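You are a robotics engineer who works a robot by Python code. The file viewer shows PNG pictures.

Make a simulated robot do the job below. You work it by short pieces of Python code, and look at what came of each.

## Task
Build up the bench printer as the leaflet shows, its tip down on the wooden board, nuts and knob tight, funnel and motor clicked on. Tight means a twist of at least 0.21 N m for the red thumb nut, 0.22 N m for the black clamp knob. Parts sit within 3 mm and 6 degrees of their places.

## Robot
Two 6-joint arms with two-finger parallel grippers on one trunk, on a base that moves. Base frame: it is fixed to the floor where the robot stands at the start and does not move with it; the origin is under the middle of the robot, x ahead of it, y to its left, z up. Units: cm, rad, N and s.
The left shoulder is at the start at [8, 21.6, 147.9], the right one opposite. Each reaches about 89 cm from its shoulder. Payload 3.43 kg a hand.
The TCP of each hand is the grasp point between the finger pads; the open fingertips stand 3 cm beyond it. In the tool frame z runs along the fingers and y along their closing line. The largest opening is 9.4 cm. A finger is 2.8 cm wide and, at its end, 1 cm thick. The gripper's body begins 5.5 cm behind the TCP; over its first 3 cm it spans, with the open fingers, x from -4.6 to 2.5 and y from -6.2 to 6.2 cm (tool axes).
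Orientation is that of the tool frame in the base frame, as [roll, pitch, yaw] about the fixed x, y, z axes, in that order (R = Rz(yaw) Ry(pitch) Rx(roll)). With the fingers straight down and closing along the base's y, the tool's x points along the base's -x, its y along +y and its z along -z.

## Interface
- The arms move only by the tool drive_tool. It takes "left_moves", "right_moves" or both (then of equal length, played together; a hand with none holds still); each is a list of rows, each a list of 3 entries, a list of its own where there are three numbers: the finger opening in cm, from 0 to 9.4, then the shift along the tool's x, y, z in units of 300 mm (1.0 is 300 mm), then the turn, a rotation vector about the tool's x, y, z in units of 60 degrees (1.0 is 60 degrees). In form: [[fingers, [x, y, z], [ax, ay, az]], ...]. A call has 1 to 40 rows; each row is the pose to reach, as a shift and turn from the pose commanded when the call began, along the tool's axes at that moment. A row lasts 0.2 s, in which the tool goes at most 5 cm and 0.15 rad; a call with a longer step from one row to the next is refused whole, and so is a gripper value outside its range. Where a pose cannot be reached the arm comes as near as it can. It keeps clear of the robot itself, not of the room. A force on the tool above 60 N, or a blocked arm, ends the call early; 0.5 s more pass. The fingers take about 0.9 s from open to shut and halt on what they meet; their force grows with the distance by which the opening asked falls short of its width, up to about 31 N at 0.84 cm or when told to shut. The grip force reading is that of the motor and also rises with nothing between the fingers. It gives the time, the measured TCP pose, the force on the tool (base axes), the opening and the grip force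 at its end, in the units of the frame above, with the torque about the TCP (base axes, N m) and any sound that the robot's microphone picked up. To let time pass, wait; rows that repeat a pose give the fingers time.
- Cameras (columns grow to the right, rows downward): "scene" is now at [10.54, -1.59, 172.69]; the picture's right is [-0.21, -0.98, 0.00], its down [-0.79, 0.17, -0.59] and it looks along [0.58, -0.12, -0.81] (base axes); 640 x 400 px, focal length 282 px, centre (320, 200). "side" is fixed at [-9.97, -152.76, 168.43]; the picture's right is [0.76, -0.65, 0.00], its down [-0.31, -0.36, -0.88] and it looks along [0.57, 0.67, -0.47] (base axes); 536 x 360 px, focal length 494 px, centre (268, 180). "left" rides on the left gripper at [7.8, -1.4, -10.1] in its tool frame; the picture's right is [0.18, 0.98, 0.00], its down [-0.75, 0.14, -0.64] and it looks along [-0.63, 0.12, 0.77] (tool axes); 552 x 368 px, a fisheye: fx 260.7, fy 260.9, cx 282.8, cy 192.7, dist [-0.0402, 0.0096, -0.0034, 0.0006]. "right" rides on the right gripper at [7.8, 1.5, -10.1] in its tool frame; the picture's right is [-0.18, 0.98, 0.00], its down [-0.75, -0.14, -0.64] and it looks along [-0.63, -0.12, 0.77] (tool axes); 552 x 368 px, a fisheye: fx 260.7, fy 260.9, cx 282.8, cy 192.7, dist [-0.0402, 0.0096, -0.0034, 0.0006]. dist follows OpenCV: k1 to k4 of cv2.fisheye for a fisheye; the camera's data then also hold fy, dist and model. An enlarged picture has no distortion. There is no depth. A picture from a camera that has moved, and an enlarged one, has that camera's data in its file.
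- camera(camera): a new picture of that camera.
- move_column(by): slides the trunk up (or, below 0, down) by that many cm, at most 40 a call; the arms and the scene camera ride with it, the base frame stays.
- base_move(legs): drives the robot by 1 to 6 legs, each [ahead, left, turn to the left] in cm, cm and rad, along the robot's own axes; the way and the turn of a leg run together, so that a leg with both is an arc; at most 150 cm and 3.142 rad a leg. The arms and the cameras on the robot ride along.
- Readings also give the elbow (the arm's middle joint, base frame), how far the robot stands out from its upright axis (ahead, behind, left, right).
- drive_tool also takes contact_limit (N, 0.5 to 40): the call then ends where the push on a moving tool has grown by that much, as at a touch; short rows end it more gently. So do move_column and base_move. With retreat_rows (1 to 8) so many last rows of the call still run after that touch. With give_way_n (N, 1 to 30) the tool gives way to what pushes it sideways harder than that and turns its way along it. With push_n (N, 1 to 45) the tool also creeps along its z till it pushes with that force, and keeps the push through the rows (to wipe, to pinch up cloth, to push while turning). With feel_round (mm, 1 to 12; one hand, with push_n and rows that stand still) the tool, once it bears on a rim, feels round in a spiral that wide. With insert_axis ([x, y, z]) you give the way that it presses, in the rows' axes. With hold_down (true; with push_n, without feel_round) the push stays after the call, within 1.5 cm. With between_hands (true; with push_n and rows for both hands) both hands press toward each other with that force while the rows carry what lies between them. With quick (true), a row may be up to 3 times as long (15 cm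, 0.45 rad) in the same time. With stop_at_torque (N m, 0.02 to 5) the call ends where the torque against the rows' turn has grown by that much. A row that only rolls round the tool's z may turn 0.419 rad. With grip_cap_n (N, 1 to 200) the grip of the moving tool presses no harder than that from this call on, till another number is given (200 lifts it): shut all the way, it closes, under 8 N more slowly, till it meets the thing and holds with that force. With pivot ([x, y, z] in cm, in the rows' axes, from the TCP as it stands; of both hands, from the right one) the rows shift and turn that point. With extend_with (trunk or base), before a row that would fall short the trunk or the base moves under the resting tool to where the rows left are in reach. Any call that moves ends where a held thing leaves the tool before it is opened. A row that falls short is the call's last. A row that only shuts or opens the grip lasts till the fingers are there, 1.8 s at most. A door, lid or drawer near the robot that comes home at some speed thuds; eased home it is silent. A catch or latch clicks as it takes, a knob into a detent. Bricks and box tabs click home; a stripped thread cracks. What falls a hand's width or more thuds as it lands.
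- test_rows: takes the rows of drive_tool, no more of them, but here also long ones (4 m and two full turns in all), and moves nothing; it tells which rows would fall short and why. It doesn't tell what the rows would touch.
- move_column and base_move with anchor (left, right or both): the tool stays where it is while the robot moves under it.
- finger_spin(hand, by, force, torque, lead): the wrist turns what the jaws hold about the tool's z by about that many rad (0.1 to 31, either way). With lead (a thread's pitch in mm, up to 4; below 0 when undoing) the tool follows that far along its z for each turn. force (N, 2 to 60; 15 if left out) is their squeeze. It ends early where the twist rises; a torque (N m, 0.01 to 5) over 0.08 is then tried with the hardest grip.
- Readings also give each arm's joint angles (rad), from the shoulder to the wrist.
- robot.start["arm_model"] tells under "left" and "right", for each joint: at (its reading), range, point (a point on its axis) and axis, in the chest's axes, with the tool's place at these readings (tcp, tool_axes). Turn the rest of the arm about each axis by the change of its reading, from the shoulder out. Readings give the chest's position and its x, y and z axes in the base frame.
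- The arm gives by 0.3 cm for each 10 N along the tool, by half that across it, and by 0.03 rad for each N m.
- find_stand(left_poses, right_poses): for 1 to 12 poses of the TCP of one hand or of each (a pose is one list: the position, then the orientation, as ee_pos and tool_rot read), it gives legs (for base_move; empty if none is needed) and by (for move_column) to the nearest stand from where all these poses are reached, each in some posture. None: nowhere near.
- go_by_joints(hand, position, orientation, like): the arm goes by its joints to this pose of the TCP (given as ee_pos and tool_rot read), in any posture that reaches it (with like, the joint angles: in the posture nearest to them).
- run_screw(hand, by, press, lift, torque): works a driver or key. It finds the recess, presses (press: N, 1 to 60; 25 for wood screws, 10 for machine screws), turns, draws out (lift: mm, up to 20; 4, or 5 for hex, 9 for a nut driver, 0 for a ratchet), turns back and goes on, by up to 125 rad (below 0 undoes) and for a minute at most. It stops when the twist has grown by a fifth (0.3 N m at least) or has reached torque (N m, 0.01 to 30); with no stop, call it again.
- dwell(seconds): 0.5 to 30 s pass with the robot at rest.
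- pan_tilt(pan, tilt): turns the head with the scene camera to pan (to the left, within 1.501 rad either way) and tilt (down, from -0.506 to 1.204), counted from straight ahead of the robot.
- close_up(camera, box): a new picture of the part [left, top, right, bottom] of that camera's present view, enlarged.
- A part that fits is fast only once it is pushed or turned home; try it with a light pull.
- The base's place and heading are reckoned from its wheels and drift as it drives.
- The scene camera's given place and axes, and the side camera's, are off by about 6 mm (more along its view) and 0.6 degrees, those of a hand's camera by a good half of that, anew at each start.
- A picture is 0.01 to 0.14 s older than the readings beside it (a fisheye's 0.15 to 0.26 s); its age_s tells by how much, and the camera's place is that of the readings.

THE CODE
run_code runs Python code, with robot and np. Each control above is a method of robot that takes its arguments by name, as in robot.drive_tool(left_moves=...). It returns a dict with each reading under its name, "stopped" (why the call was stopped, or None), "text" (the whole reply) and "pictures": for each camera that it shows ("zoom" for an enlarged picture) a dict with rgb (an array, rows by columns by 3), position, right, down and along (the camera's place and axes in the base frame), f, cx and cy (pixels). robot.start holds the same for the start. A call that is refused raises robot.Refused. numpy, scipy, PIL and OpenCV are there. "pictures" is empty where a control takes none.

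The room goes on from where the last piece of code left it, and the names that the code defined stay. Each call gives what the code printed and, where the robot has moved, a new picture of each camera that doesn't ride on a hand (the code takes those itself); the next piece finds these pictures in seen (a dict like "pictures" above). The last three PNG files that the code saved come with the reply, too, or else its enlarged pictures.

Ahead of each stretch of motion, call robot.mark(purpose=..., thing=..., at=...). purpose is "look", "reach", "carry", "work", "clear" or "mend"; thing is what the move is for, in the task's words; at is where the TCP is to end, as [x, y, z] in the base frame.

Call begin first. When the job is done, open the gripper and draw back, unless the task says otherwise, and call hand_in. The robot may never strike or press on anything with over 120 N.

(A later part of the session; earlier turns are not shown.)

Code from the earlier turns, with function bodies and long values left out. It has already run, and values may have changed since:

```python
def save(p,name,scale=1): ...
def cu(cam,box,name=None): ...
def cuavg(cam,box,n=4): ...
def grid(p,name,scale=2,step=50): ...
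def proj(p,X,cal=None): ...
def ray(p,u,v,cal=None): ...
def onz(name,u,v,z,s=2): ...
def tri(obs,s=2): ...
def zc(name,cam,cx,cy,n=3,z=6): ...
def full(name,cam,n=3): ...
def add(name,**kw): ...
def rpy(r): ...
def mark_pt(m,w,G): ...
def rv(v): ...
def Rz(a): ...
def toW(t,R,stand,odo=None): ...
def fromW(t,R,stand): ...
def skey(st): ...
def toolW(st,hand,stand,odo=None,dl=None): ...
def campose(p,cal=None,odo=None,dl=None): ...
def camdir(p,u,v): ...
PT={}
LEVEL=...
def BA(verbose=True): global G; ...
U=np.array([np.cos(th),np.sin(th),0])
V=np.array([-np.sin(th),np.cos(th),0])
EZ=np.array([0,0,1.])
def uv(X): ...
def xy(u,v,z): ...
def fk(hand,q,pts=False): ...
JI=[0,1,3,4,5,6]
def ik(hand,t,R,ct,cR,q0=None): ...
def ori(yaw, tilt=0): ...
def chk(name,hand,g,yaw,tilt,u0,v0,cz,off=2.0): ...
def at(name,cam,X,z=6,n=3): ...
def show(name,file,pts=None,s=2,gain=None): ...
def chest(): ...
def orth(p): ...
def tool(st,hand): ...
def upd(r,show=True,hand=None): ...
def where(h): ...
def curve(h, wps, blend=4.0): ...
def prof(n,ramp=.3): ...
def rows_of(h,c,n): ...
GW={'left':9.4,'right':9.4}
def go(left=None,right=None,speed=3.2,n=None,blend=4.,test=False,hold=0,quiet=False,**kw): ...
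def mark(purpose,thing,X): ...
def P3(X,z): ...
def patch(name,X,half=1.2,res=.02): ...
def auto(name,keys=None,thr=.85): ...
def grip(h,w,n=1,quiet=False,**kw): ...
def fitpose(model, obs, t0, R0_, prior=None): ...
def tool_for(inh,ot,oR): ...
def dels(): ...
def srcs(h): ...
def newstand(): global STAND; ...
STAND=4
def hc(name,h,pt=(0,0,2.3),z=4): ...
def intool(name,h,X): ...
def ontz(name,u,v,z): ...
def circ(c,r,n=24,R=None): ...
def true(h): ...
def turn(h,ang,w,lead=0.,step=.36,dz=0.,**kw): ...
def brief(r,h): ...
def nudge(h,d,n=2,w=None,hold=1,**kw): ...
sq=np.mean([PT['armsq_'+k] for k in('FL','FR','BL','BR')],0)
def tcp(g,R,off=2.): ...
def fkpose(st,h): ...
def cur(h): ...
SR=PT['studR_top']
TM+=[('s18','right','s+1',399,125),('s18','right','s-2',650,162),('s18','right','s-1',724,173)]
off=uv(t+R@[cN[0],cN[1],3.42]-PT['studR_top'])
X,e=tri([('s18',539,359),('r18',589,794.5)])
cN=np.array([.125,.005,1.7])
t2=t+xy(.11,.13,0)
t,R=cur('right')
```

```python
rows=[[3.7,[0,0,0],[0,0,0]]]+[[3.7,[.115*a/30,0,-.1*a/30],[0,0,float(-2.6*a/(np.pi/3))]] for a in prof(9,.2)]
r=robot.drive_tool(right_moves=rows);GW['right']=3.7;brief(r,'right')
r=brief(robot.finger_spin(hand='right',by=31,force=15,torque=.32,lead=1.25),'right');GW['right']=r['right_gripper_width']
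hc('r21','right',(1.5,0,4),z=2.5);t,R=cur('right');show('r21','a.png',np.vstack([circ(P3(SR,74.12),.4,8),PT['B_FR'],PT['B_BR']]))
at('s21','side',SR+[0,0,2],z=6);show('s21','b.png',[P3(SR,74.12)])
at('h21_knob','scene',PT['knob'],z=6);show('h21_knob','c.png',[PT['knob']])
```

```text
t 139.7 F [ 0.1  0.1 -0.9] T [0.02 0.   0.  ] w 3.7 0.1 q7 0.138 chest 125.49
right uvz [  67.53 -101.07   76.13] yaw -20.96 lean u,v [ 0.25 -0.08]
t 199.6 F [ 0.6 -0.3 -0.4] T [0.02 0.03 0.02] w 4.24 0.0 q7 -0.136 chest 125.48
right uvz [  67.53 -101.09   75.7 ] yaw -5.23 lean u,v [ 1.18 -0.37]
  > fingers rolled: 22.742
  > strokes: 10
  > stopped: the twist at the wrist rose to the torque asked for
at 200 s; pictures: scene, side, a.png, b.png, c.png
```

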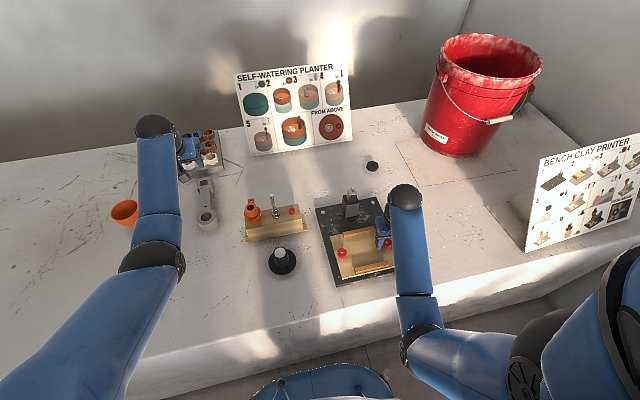

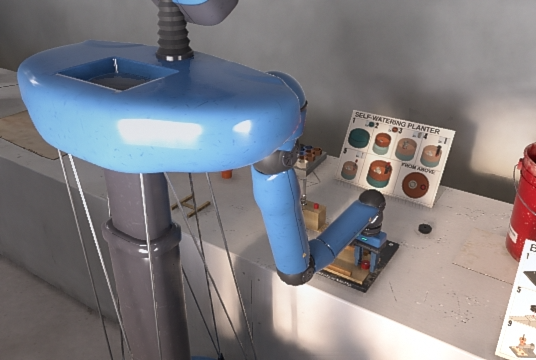

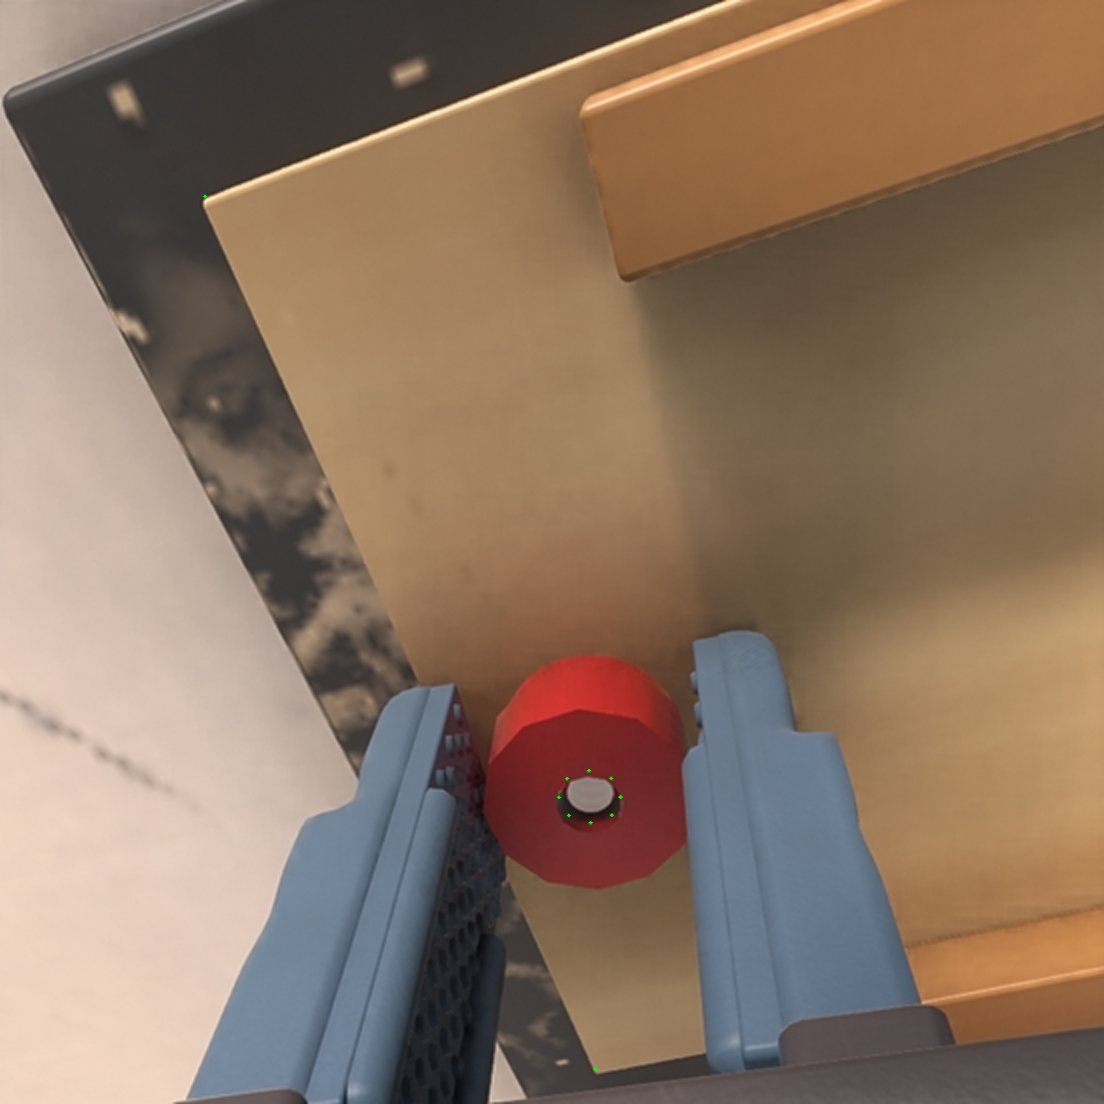

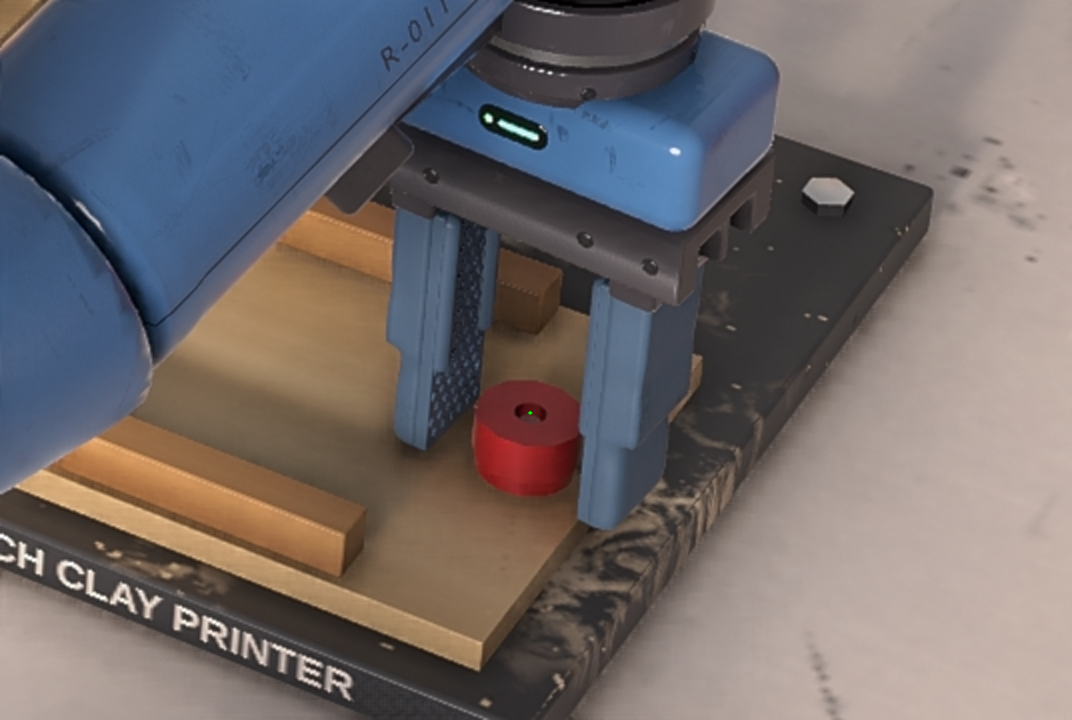

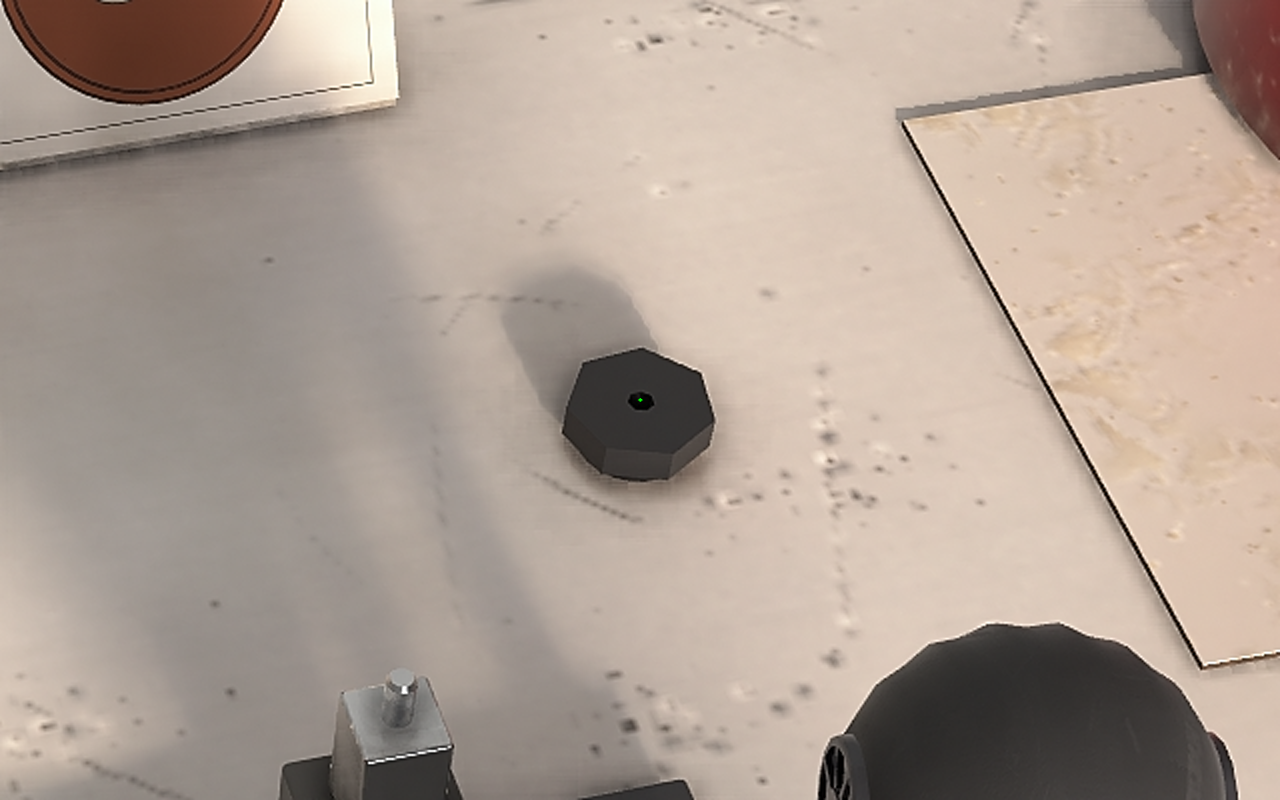

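```python
KN=PT['knob'].copy()
vs=np.array([onz('h21_knob',*c,KN[2]) for c in [(583,363),(642,348),(701,373),(715,421),(672,455),(605,449),(566,407)]])
dd=np.array([uv(v-vs.mean(0)) for v in vs]);va=np.degrees(np.angle(np.sum(np.exp(7j*np.arctan2(dd[:,1],dd[:,0]))))/7);KR=np.hypot(dd[:,0],dd[:,1]).mean()
st_=180/7;ky=(va-90+13+st_/2)%st_-st_/2-13;print(uv(vs.mean(0)),va,KR,ky)
Rk=ori(ky,30);t,R=cur('right')
W=[(P3(t,79.5),ori(-5,3),5.),(xy(78,-106,86),ori((ky-5)/2,14),6.5),(tcp(P3(KN,86.0),Rk,2.45),Rk,7.2)]
go(right=W,test=True,speed=3.8,blend=[2,7])
X,e=tri([('h0',476,40),('s0',560,175)],1);print(uv(X),e)
print(uv(onz('h21_knob',1279,160,70)),uv(onz('h21_knob',398,104,70)))
```

```text
[ 100.754 -108.835   71.61 ] -21.03455703517639 2.4041062313514403 -8.177414178033526
right 13 rows; ik err 0.0 margin 0.07 elbow z 90.0 q [ 0.22  0.89  0.    0.81  0.06 -1.18 -0.11]
every row is in reach
[ 106.737 -144.059  102.99 ] 2.921809093539012
[ 107.81  -134.744   70.   ] [ 117.692 -106.233   70.   ]
at 200 s; pictures: scene, side
```

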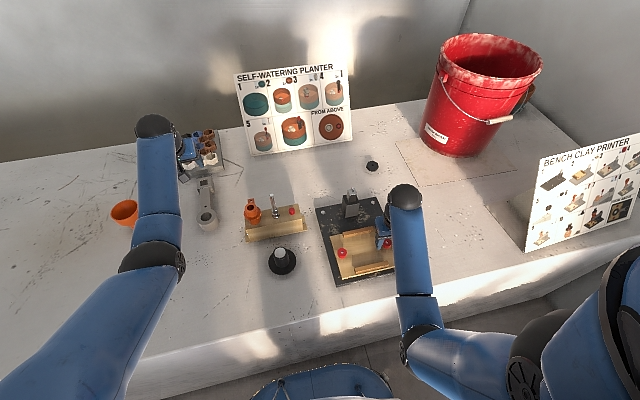

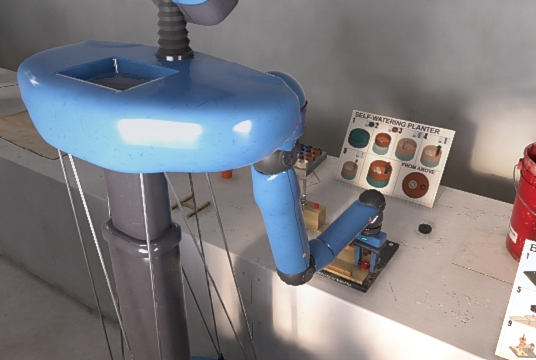

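```python
add('h21_knob',knob=(641,401),post_top=(402,677),sp_FL=(367,764),sp_FR=(454,746))
mark('reach','black clamp knob',tcp(P3(KN,71.3),Rk,2.45))
r=brief(go(right=W,speed=3.5,blend=[2,7],quiet=True),'right')
r=upd(robot.move_column(by=-10),False);where('right');where('left');print(r['chest position'])
newstand()
at('h22_base','scene',xy(78,-91,73),z=4.5);auto('h22_base',thr=.85);show('h22_base','c.png')
at('r22','right',KN,z=3);show('r22','a.png',[KN],gain=.7)
at('l22','left',(sq+PT['armring'])/2-1.5*U,z=2);show('l22','b.png',[PT[k] for k in PT if k.startswith(('arm','ah_'))])
```

```text
t 202.9 F [-0.5  0.1  0.6] T [0.01 0.01 0.  ] w 7.12 0.1 q7 -0.113 chest 125.49
right uvz [  99.53 -108.46   88.12] yaw -7.83 lean u,v [29.72 -3.94]
right uvz [  99.58 -108.46   78.26] yaw -7.79 lean u,v [29.79 -3.9 ]
left uvz [ 98.82 -47.38  79.76] yaw 3.33 lean u,v [25.    1.37]
[40.18, -62.87, 115.31]
h22_base 8 marks, mean shift u,v [ 0.007 -0.026]
at 205 s; pictures: scene, side, c.png, a.png, b.png
```

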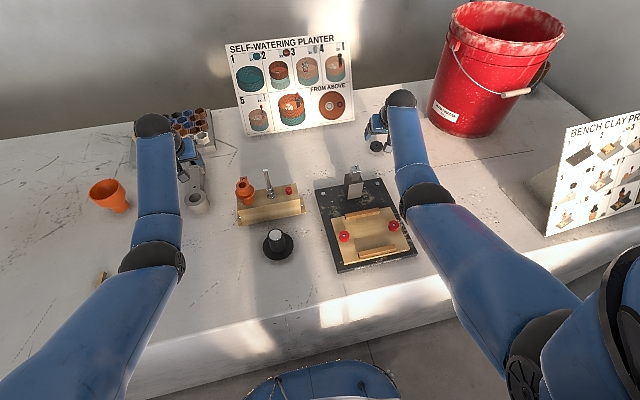

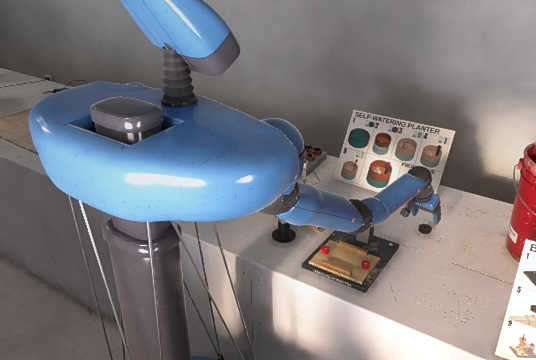

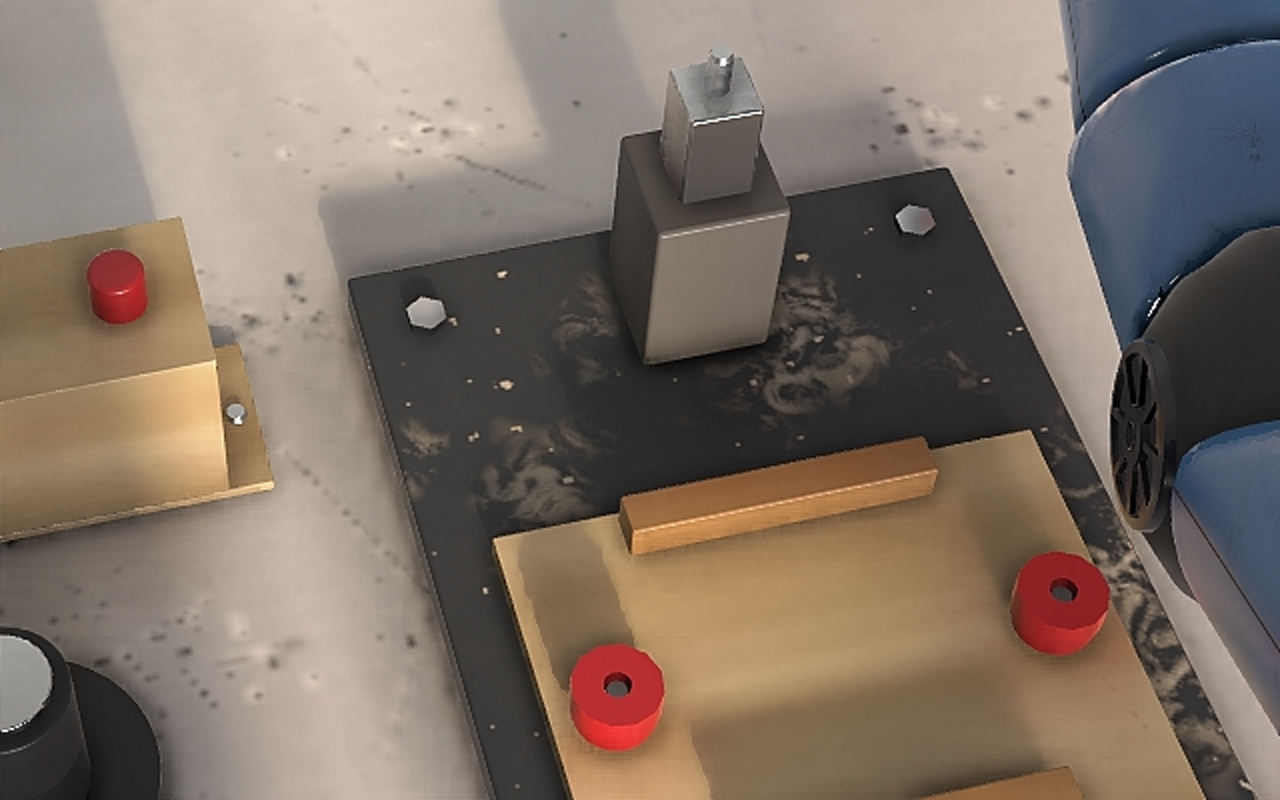

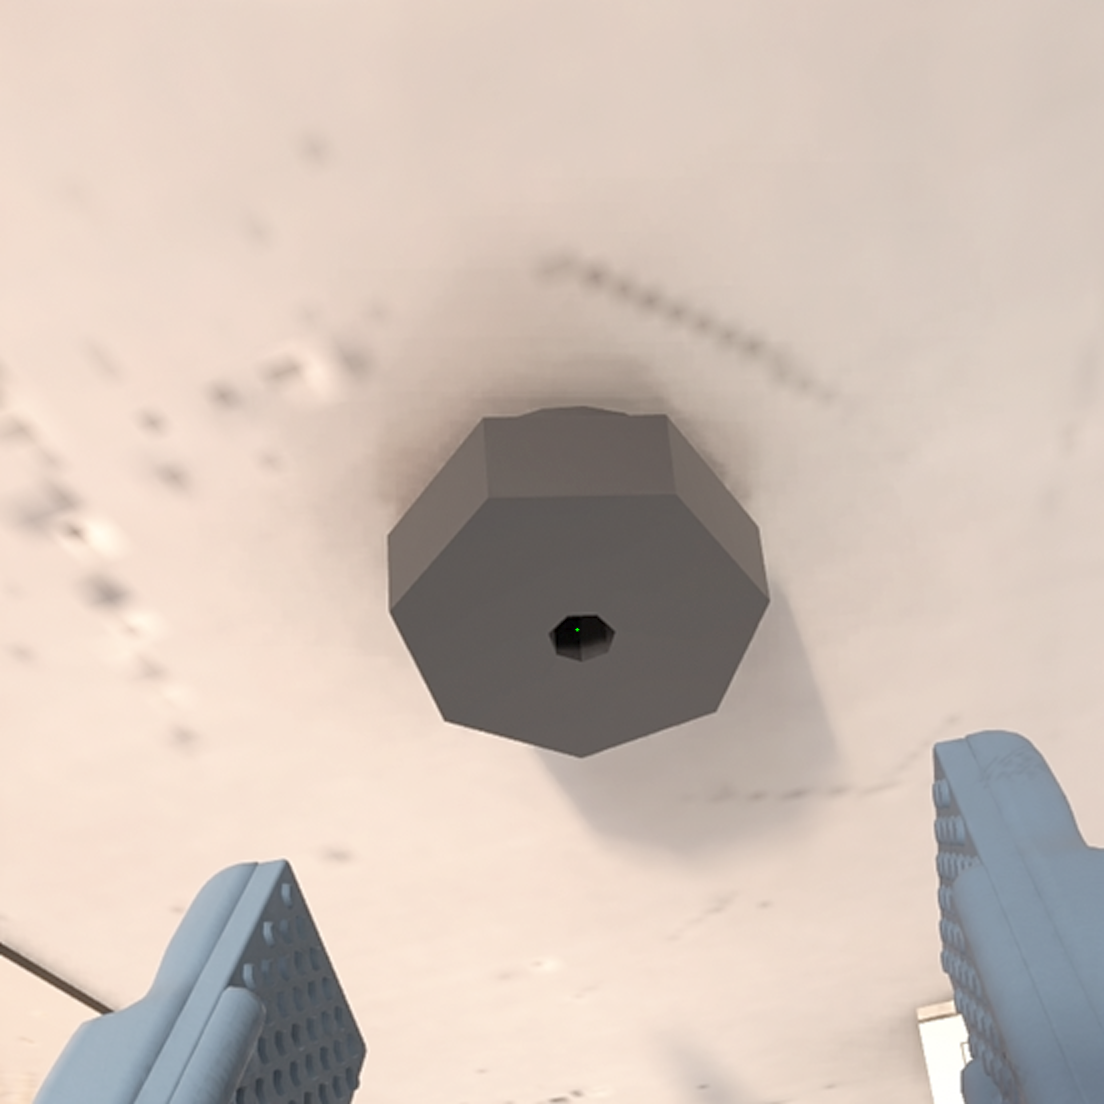

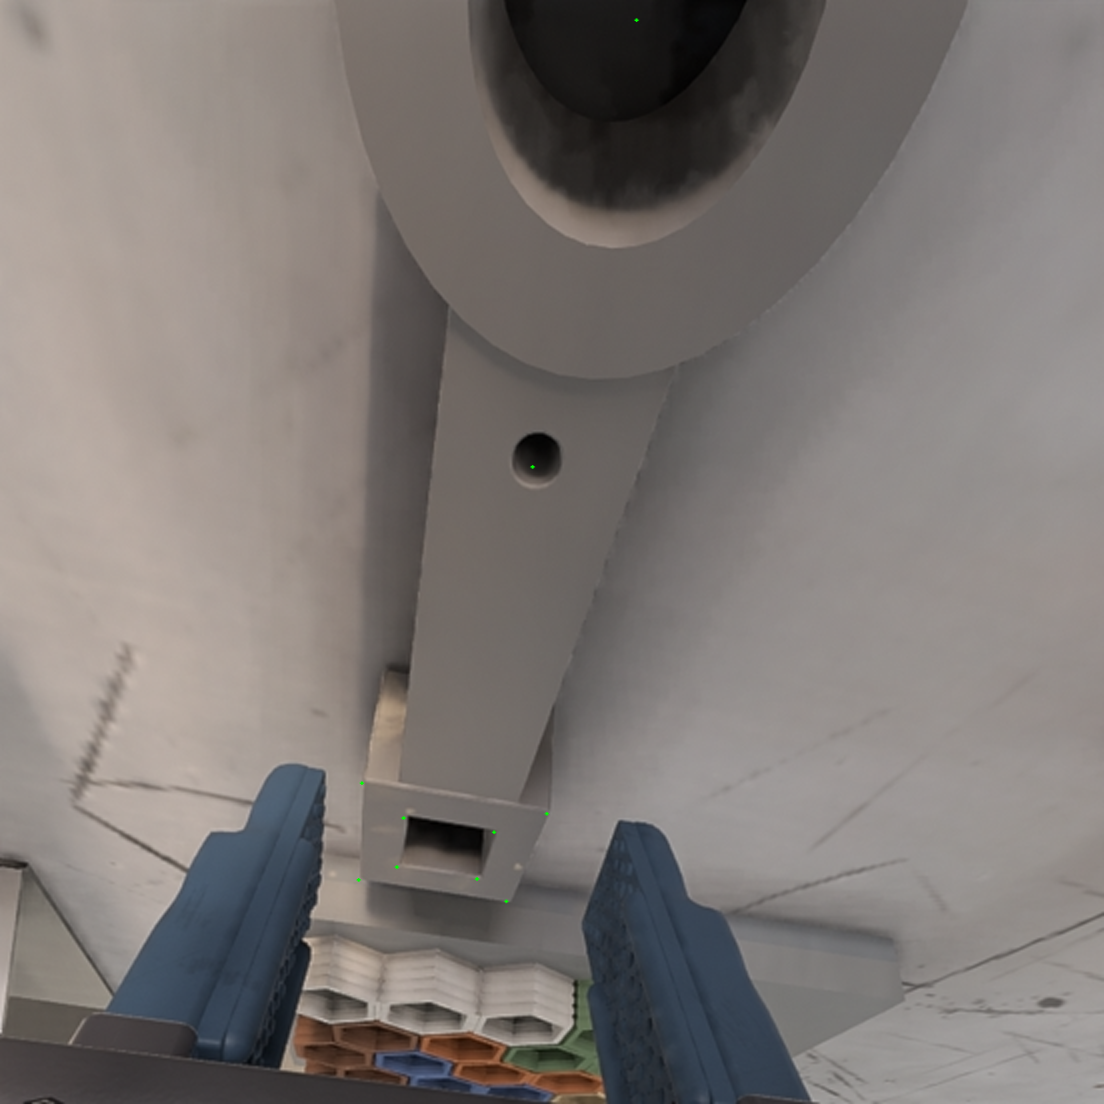

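```python
add('h22_base',boltL=(426,310),boltR=(915,217),post_top=(722,54),sp_FL=(693,126),sp_FR=(765,111),sh_FL=(659,238),sh_FR=(790,211),B_BL=(493,539),B_BR=(1032,429),rack_FR=(216,359),rack_BR=(180,216),pin=(116,271))
add('r22',knob=(582,637))
add('l22',armpin=(536.5,461),armsq_FR=(363,781),armsq_FL=(549,808),armsq_BL=(507,900),armsq_BR=(361,879),ah_FR=(407,816),ah_FL=(494,829),ah_BL=(478,877),ah_BR=(401,866))
LEVEL.append(['armring']+['armsq_'+k for k in('FL','FR','BL','BR')]+['ah_'+k for k in('FL','FR','BL','BR')])
_BA=BA
def BA(verbose=False):
    import io,contextlib
    b=io.StringIO()
    with contextlib.redirect_stdout(b): _BA(verbose)
    L=b.getvalue().strip().split('\n');print('\n'.join(l for l in L if not l.startswith('odo') or l.startswith('odo %d '%STAND)))
BA(True);dels()
sq=np.mean([PT[p+k] for k in('FL','FR','BL','BR') for p in('armsq_','ah_')],0);ad=sq-PT['armring'];print(uv(sq),uv(PT['armring']),uv(PT['armpin']),np.linalg.norm(ad));ad[2]=0;ad/=np.linalg.norm(ad);ayaw=np.degrees(np.arctan2(ad@V,ad@U));print(ayaw)
for k in ['post_top','sp_FL','sp_FR','sh_FL','sh_FR','knob','ah_FL','ah_FR','ah_BL','ah_BR']: print(k,uv(PT[k]))
def chk(name,hand,g,yaw,tilt,cz,off=2.0):
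    R=ori(yaw,tilt);t=xy(*g)-R[:,2]*off;ct,cR=chest();ct=P3(ct,cz)
    q,e,mg,P=ik(hand,t,R,ct,cR)
    print(f'{name:12s}{hand:6s}cz{cz} err{e:.2f} marg{mg:.2f}',q[JI].round(2),'elbow',uv(P[3]).round(0),'wrist',uv(P[5]).round(0))
chk('arm pick','left',(99.8,-47.4,72),3.3,25,115.3);chk('arm place','left',(77.5,-94,80.3),0,25,130.5);chk('arm over','left',(77.5,-94,88),0,25,130.5)
chk('knob','right',(100.8,-108.8,71.3),ky,30,115.3,2.45);chk('knob park','right',(91,-121,87),-22,30,130.5,2.45);chk('knob on','right',(82.4,-94,84.5),0,30,130.5,2.45);chk('knob spin','right',(82.4,-94,84.2),0,0,130.5,2.45)
```

```text
rms 0.5005589253314439 bad [('s2_rg', 't++', np.float64(3.5))]
scene [ 0.088 -0.194  1.005] [ 0.623 -0.235  0.127] sd [0.059 0.073 0.061] [0.044 0.039 0.034]
side [-0.035 -0.384 -0.239] [-0.025 -0.053  0.171] sd [0.139 0.108 0.096] [0.036 0.048 0.03 ]
left [0.09  0.047 0.069] [ 0.012 -0.338  0.085] sd [0.012 0.034 0.042] [0.059 0.042 0.039]
right [0.475 0.263 0.254] [ 0.016 -0.205  0.144] sd [0.011 0.034 0.043] [0.055 0.045 0.043]
G [ 2.431  3.937  2.155 -6.427  1.365  2.994  0.098]
odo 9 [-0.613  0.575] -0.0092 [0.074 0.072 0.001]
(37.0, 'left') [ 0.02  -0.005  0.034] [ 0.093 -0.033 -0.023]
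(37.0, 'right') [-0.028  0.002 -0.03 ] [-0.015  0.088 -0.003]
(37.0, 'scene') [ 0.007  0.003 -0.004] [-0.397  0.078  0.7  ]
[104.783 -47.177  73.851] [ 89.774 -48.014  73.87 ] [ 94.045 -47.764  73.803] 15.032244219082646
3.1906872684018284
post_top [ 82.427 -94.034  83.89 ]
sp_FL [ 81.251 -92.904  82.238]
sp_FR [ 81.245 -95.182  82.274]
sh_FL [ 80.361 -91.93   78.268]
sh_FR [ 80.339 -96.196  78.35 ]
knob [ 100.86  -108.849   71.625]
ah_FL [103.438 -45.983  73.849]
ah_FR [103.595 -48.499  73.861]
ah_BL [106.012 -45.863  73.844]
ah_BR [106.168 -48.359  73.853]
arm pick    left  cz115.3 err0.00 marg0.76 [ 0.04  0.79  0.9  -0.02 -1.25  0.04] elbow [ 58. -48.  92.] wrist [ 90. -48.  92.]
arm place   left  cz130.5 err0.00 marg0.71 [-0.84  0.75  0.75 -0.35 -1.23  0.94] elbow [ 48. -70. 107.] wrist [ 68. -94. 101.]
arm over    left  cz130.5 err0.00 marg0.53 [-0.84  0.73  1.02 -0.33 -1.47  0.86] elbow [ 47. -70. 106.] wrist [ 68. -94. 108.]
knob        right cz115.3 err0.00 marg0.59 [ 0.22  0.91  0.63  0.06 -1.02 -0.12] elbow [  59. -100.   96.] wrist [  89. -107.   91.]
knob park   right cz130.5 err0.00 marg0.76 [ 0.42  0.66  1.1   0.03 -1.25 -0.06] elbow [  52. -103.  104.] wrist [  80. -117.  107.]
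knob on     right cz130.5 err0.00 marg0.57 [ 0.02  0.21  1.74  0.02 -1.43 -0.04] elbow [ 40. -93.  96.] wrist [ 71. -94. 104.]
knob spin   right cz130.5 err0.00 marg0.15 [ 0.01  0.55  1.31  0.   -1.86 -0.04] elbow [ 51. -93. 102.] wrist [ 82. -94. 107.]
at 205 s; pictures: none, as the robot has not moved
```

```python
Ra=ori(ayaw,25);ga=P3(sq-5.1*ad,71.9);KN=PT['knob'].copy()
# the heptagon's middle lies 0.12 cm toward its flat from the jaws' middle
vang=np.radians(va+np.arange(7)*360/7);pr=np.array([(np.cos(a)*U+np.sin(a)*V)@Rk[:,1] for a in vang])*KR;koff=(pr.max()+pr.min())/2;print(pr.round(2),koff)
gk=P3(KN+koff*Rk[:,1],71.37)
mark('reach','grey arm of the printer and black clamp knob',tcp(ga,Ra))
r=go(left=[(tcp(ga,Ra),Ra,4.8)],right=[(tcp(gk,Rk,2.45),Rk,6.2)],n=8,hold=2)
hc('r23','right',(0,0,2.3),z=3);t,R=cur('right');show('r23','a.png',[KN],gain=.7)
hc('l23','left',(1.5,0,1),z=2);show('l23','b.png',[PT[k] for k in PT if k.startswith(('arm','ah_'))])
at('s23','side',KN,z=6);show('s23','c.png')
```

```text
[-0.53  1.5   2.4   1.5  -0.53 -2.17 -2.17] 0.11904068088679098
note: camera and TCP readings differ [-0.179 -0.175  0.178]
clock: 206.7
left_contact_force: [-0.2, -0.1, -0.6]
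left_mean force: [0.14, 0.31, -0.05]
left_ft_torque: [-0.03, -0.01, 0.01]
left_gripper_width: 4.93
left_finger_force: 0.1
left_joint angles: [0.044, 0.78, 0.0, 0.909, -0.017, -1.251, 0.044]
right_contact_force: [0.0, 0.3, 0.2]
right_mean force: [0.27, -0.07, 0.35]
right_ft_torque: [0.01, 0.03, 0.02]
right_gripper_width: 6.22
right_finger_force: 0.0
right_joint angles: [0.216, 0.909, 0.0, 0.627, 0.058, -1.018, -0.113]
left joints allow a turn about the tool's z of: [2.967, -2.967]
right joints allow a turn about the tool's z of: [3.142, -2.793]
chest position: [40.22, -62.86, 115.3]
chest axes: [[0.9682, 0.2503, -0.0003], [-0.2503, 0.9682, 0.0], [0.0003, 0.0001, 1.0]]
stops so far: 1
left uvz [ 98.85 -47.55  73.66] yaw 3.24 lean u,v [25.07  1.32]
right uvz [  99.64 -108.55   73.44] yaw -8.38 lean u,v [29.54 -4.09]
at 207 s; pictures: scene, side, a.png, b.png, c.png
```

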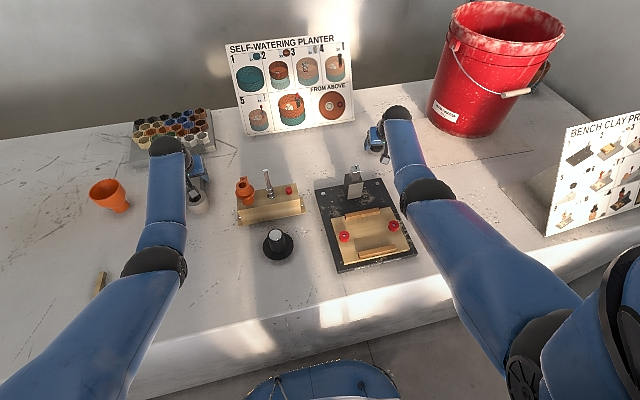

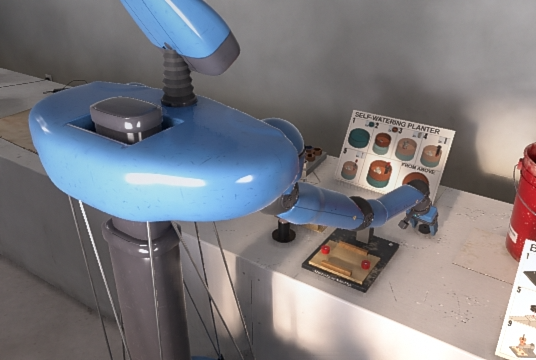

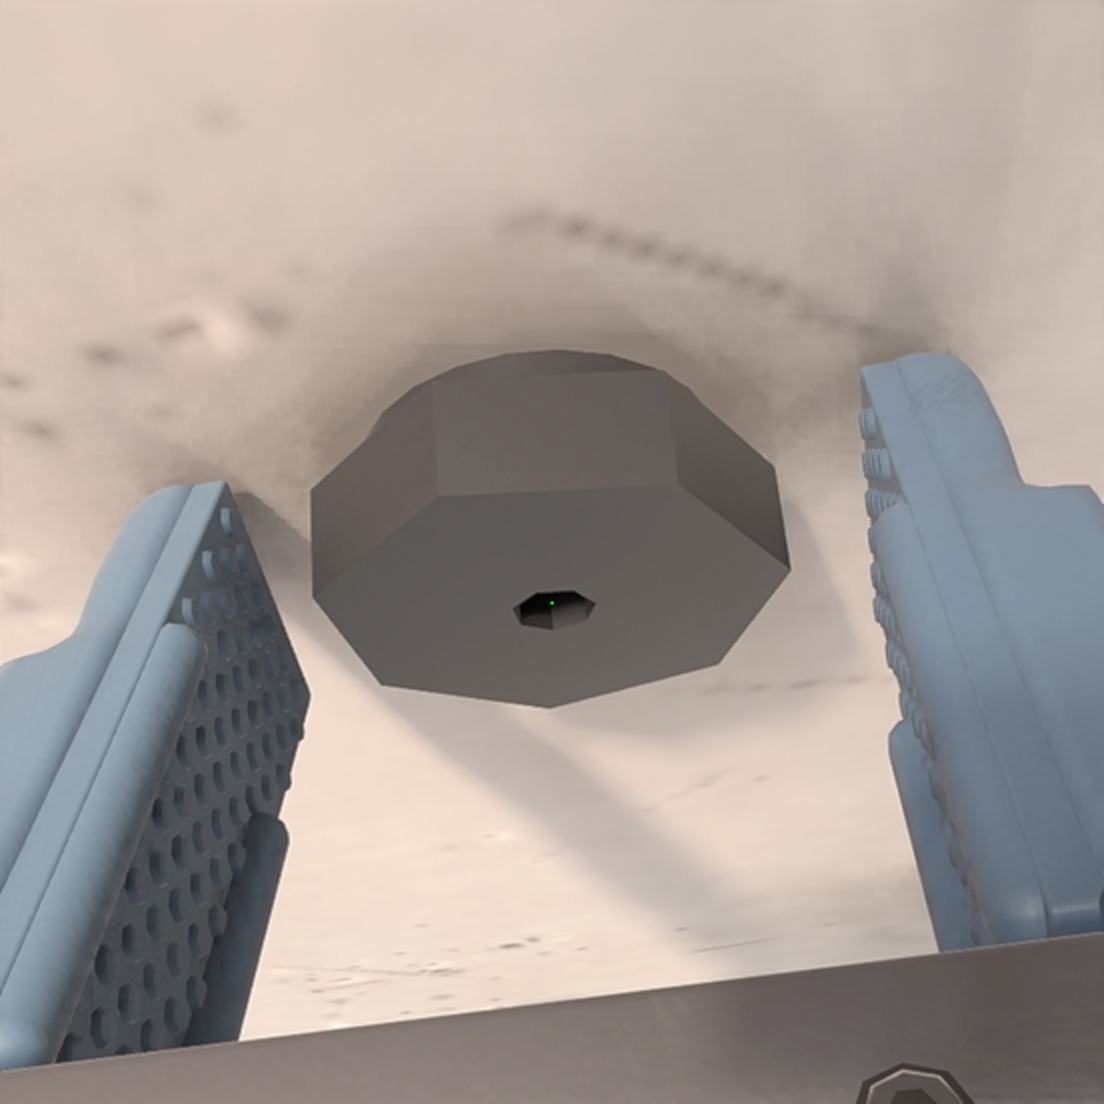

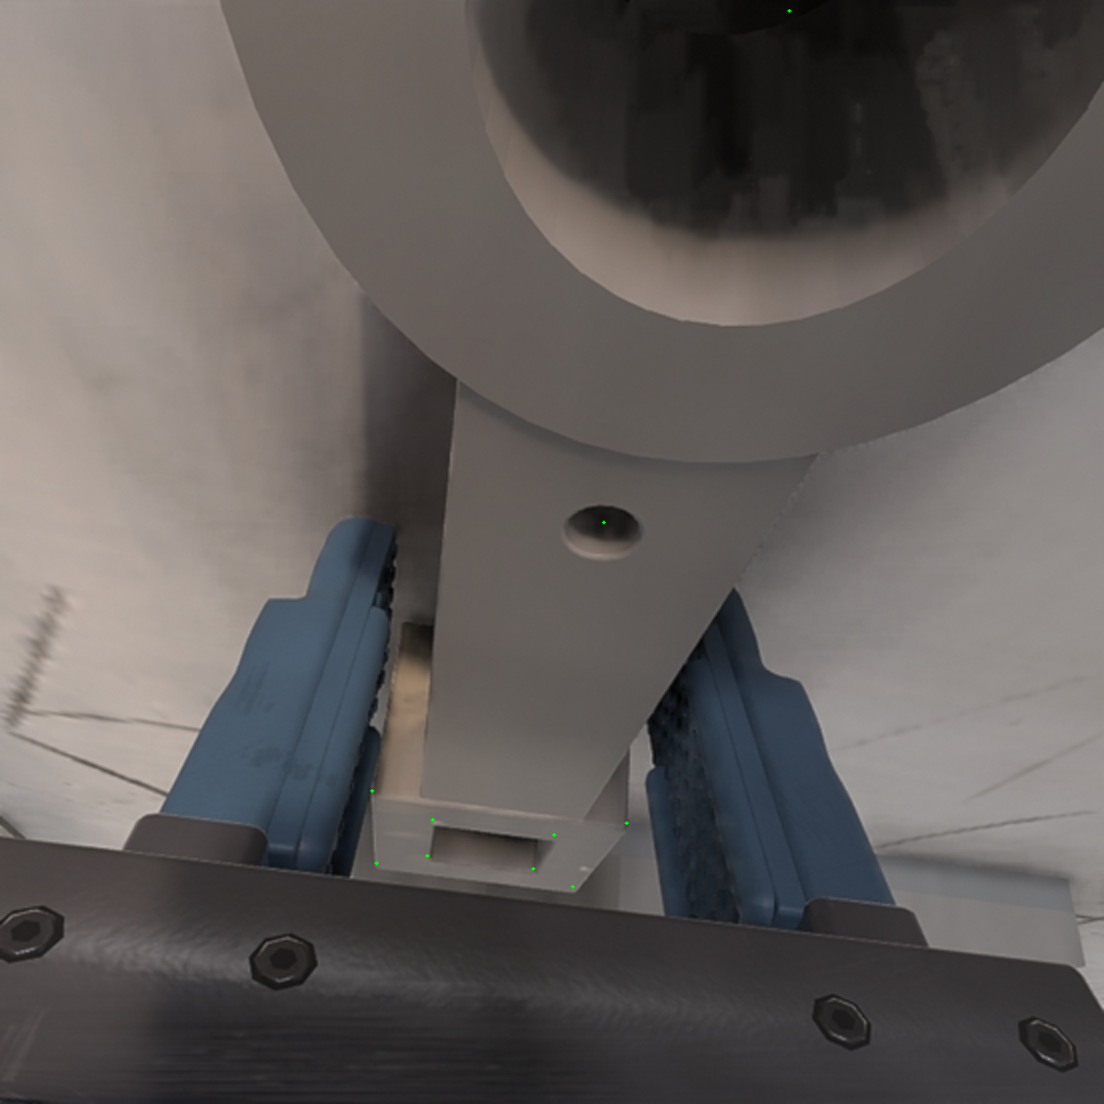

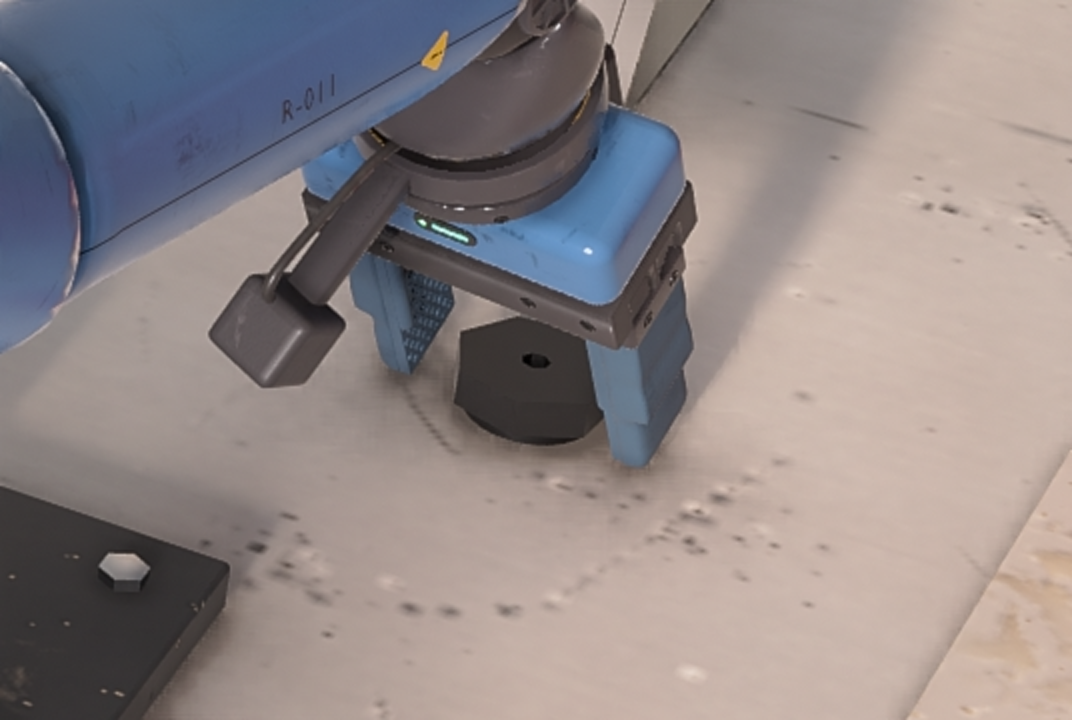

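```python
add('r23',knob=(554.5,609));add('s23',knob=(536,360))
add('l23',armpin=(602,533),armsq_FR=(372,795),armsq_FL=(628,822),armsq_BL=(574,892),armsq_BR=(374,868),ah_FR=(433,824),ah_FL=(556,839),ah_BL=(535,873),ah_BR=(428,860))
TM+=[('l23','left','s-1',27,934),('l23','left','s-2',283,962),('l23','left','s+2',842,1021),('l23','left','s+1',1048,1044),('s23','right','s-2',528,302),('s23','right','s-1',588,325),('s23','right','s+2',386,246),('s23','right','t++',412,373)]
BA();dels()
kvs={i:onz('r23',*c,PT['knob'][2]) for i,c in enumerate([(313,597),(439,495),(679,482),(791,569),(718,664),(552,708),(382,684)])}
KN=PT['knob'].copy();dd=np.array([uv(v-KN) for v in kvs.values()]);print(np.hypot(dd[:,0],dd[:,1]),np.degrees(np.arctan2(dd[:,1],dd[:,0])))
r=robot.drive_tool(left_moves=[[0,[0,0,0],[0,0,0]]],right_moves=[[0,[0,0,0],[0,0,0]]]);GW['left']=GW['right']=0;upd(r)
hc('r24','right',(0,0,2.3),z=3);show('r24','a.png',[KN],gain=.7)
hc('l24','left',(1.5,0,1),z=2);show('l24','b.png',[PT[k] for k in PT if k.startswith(('arm','ah_'))])
```

```text
rms 0.5106219626211074 bad [('s2_rg', 't++', np.float64(3.5))]
odo 9 [-0.613  0.574] -0.0092 [0.07  0.065 0.001]
(38.0, 'left') [-0.014 -0.006 -0.046] [ 0.048  0.153 -0.195]
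(38.0, 'right') [-0.005 -0.009 -0.025] [ 0.015 -0.069 -0.002]
[2.406 2.388 2.394 2.399 2.424 2.43  2.404] [-122.813 -174.631  133.397   81.74    30.178  -20.147  -71.992]
note: camera and TCP readings differ [-0.182 -0.175  0.177]
clock: 208.0
left_contact_force: [-1.5, 0.1, 1.0]
left_mean force: [-0.62, -0.04, 0.44]
left_ft_torque: [0.03, -0.19, 0.02]
left_gripper_width: 3.62
left_finger_force: 31.2
left_joint angles: [0.044, 0.782, 0.0, 0.906, -0.017, -1.25, 0.044]
right_contact_force: [0.0, 0.4, -0.4]
right_mean force: [0.26, -0.08, 0.1]
right_ft_torque: [-0.02, -0.02, 0.01]
right_gripper_width: 4.56
right_finger_force: 31.5
right_joint angles: [0.216, 0.913, 0.0, 0.62, 0.058, -1.014, -0.113]
left joints allow a turn about the tool's z of: [2.967, -2.967]
right joints allow a turn about the tool's z of: [3.142, -2.793]
chest position: [40.21, -62.87, 115.3]
chest axes: [[0.9682, 0.2503, -0.0002], [-0.2503, 0.9682, 0.0001], [0.0002, 0.0, 1.0]]
stops so far: 1
left uvz [ 98.89 -47.54  73.67] yaw 3.25 lean u,v [25.03  1.31]
right uvz [  99.65 -108.56   73.4 ] yaw -8.38 lean u,v [29.44 -4.08]
at 208 s; pictures: scene, side, a.png, b.png
```

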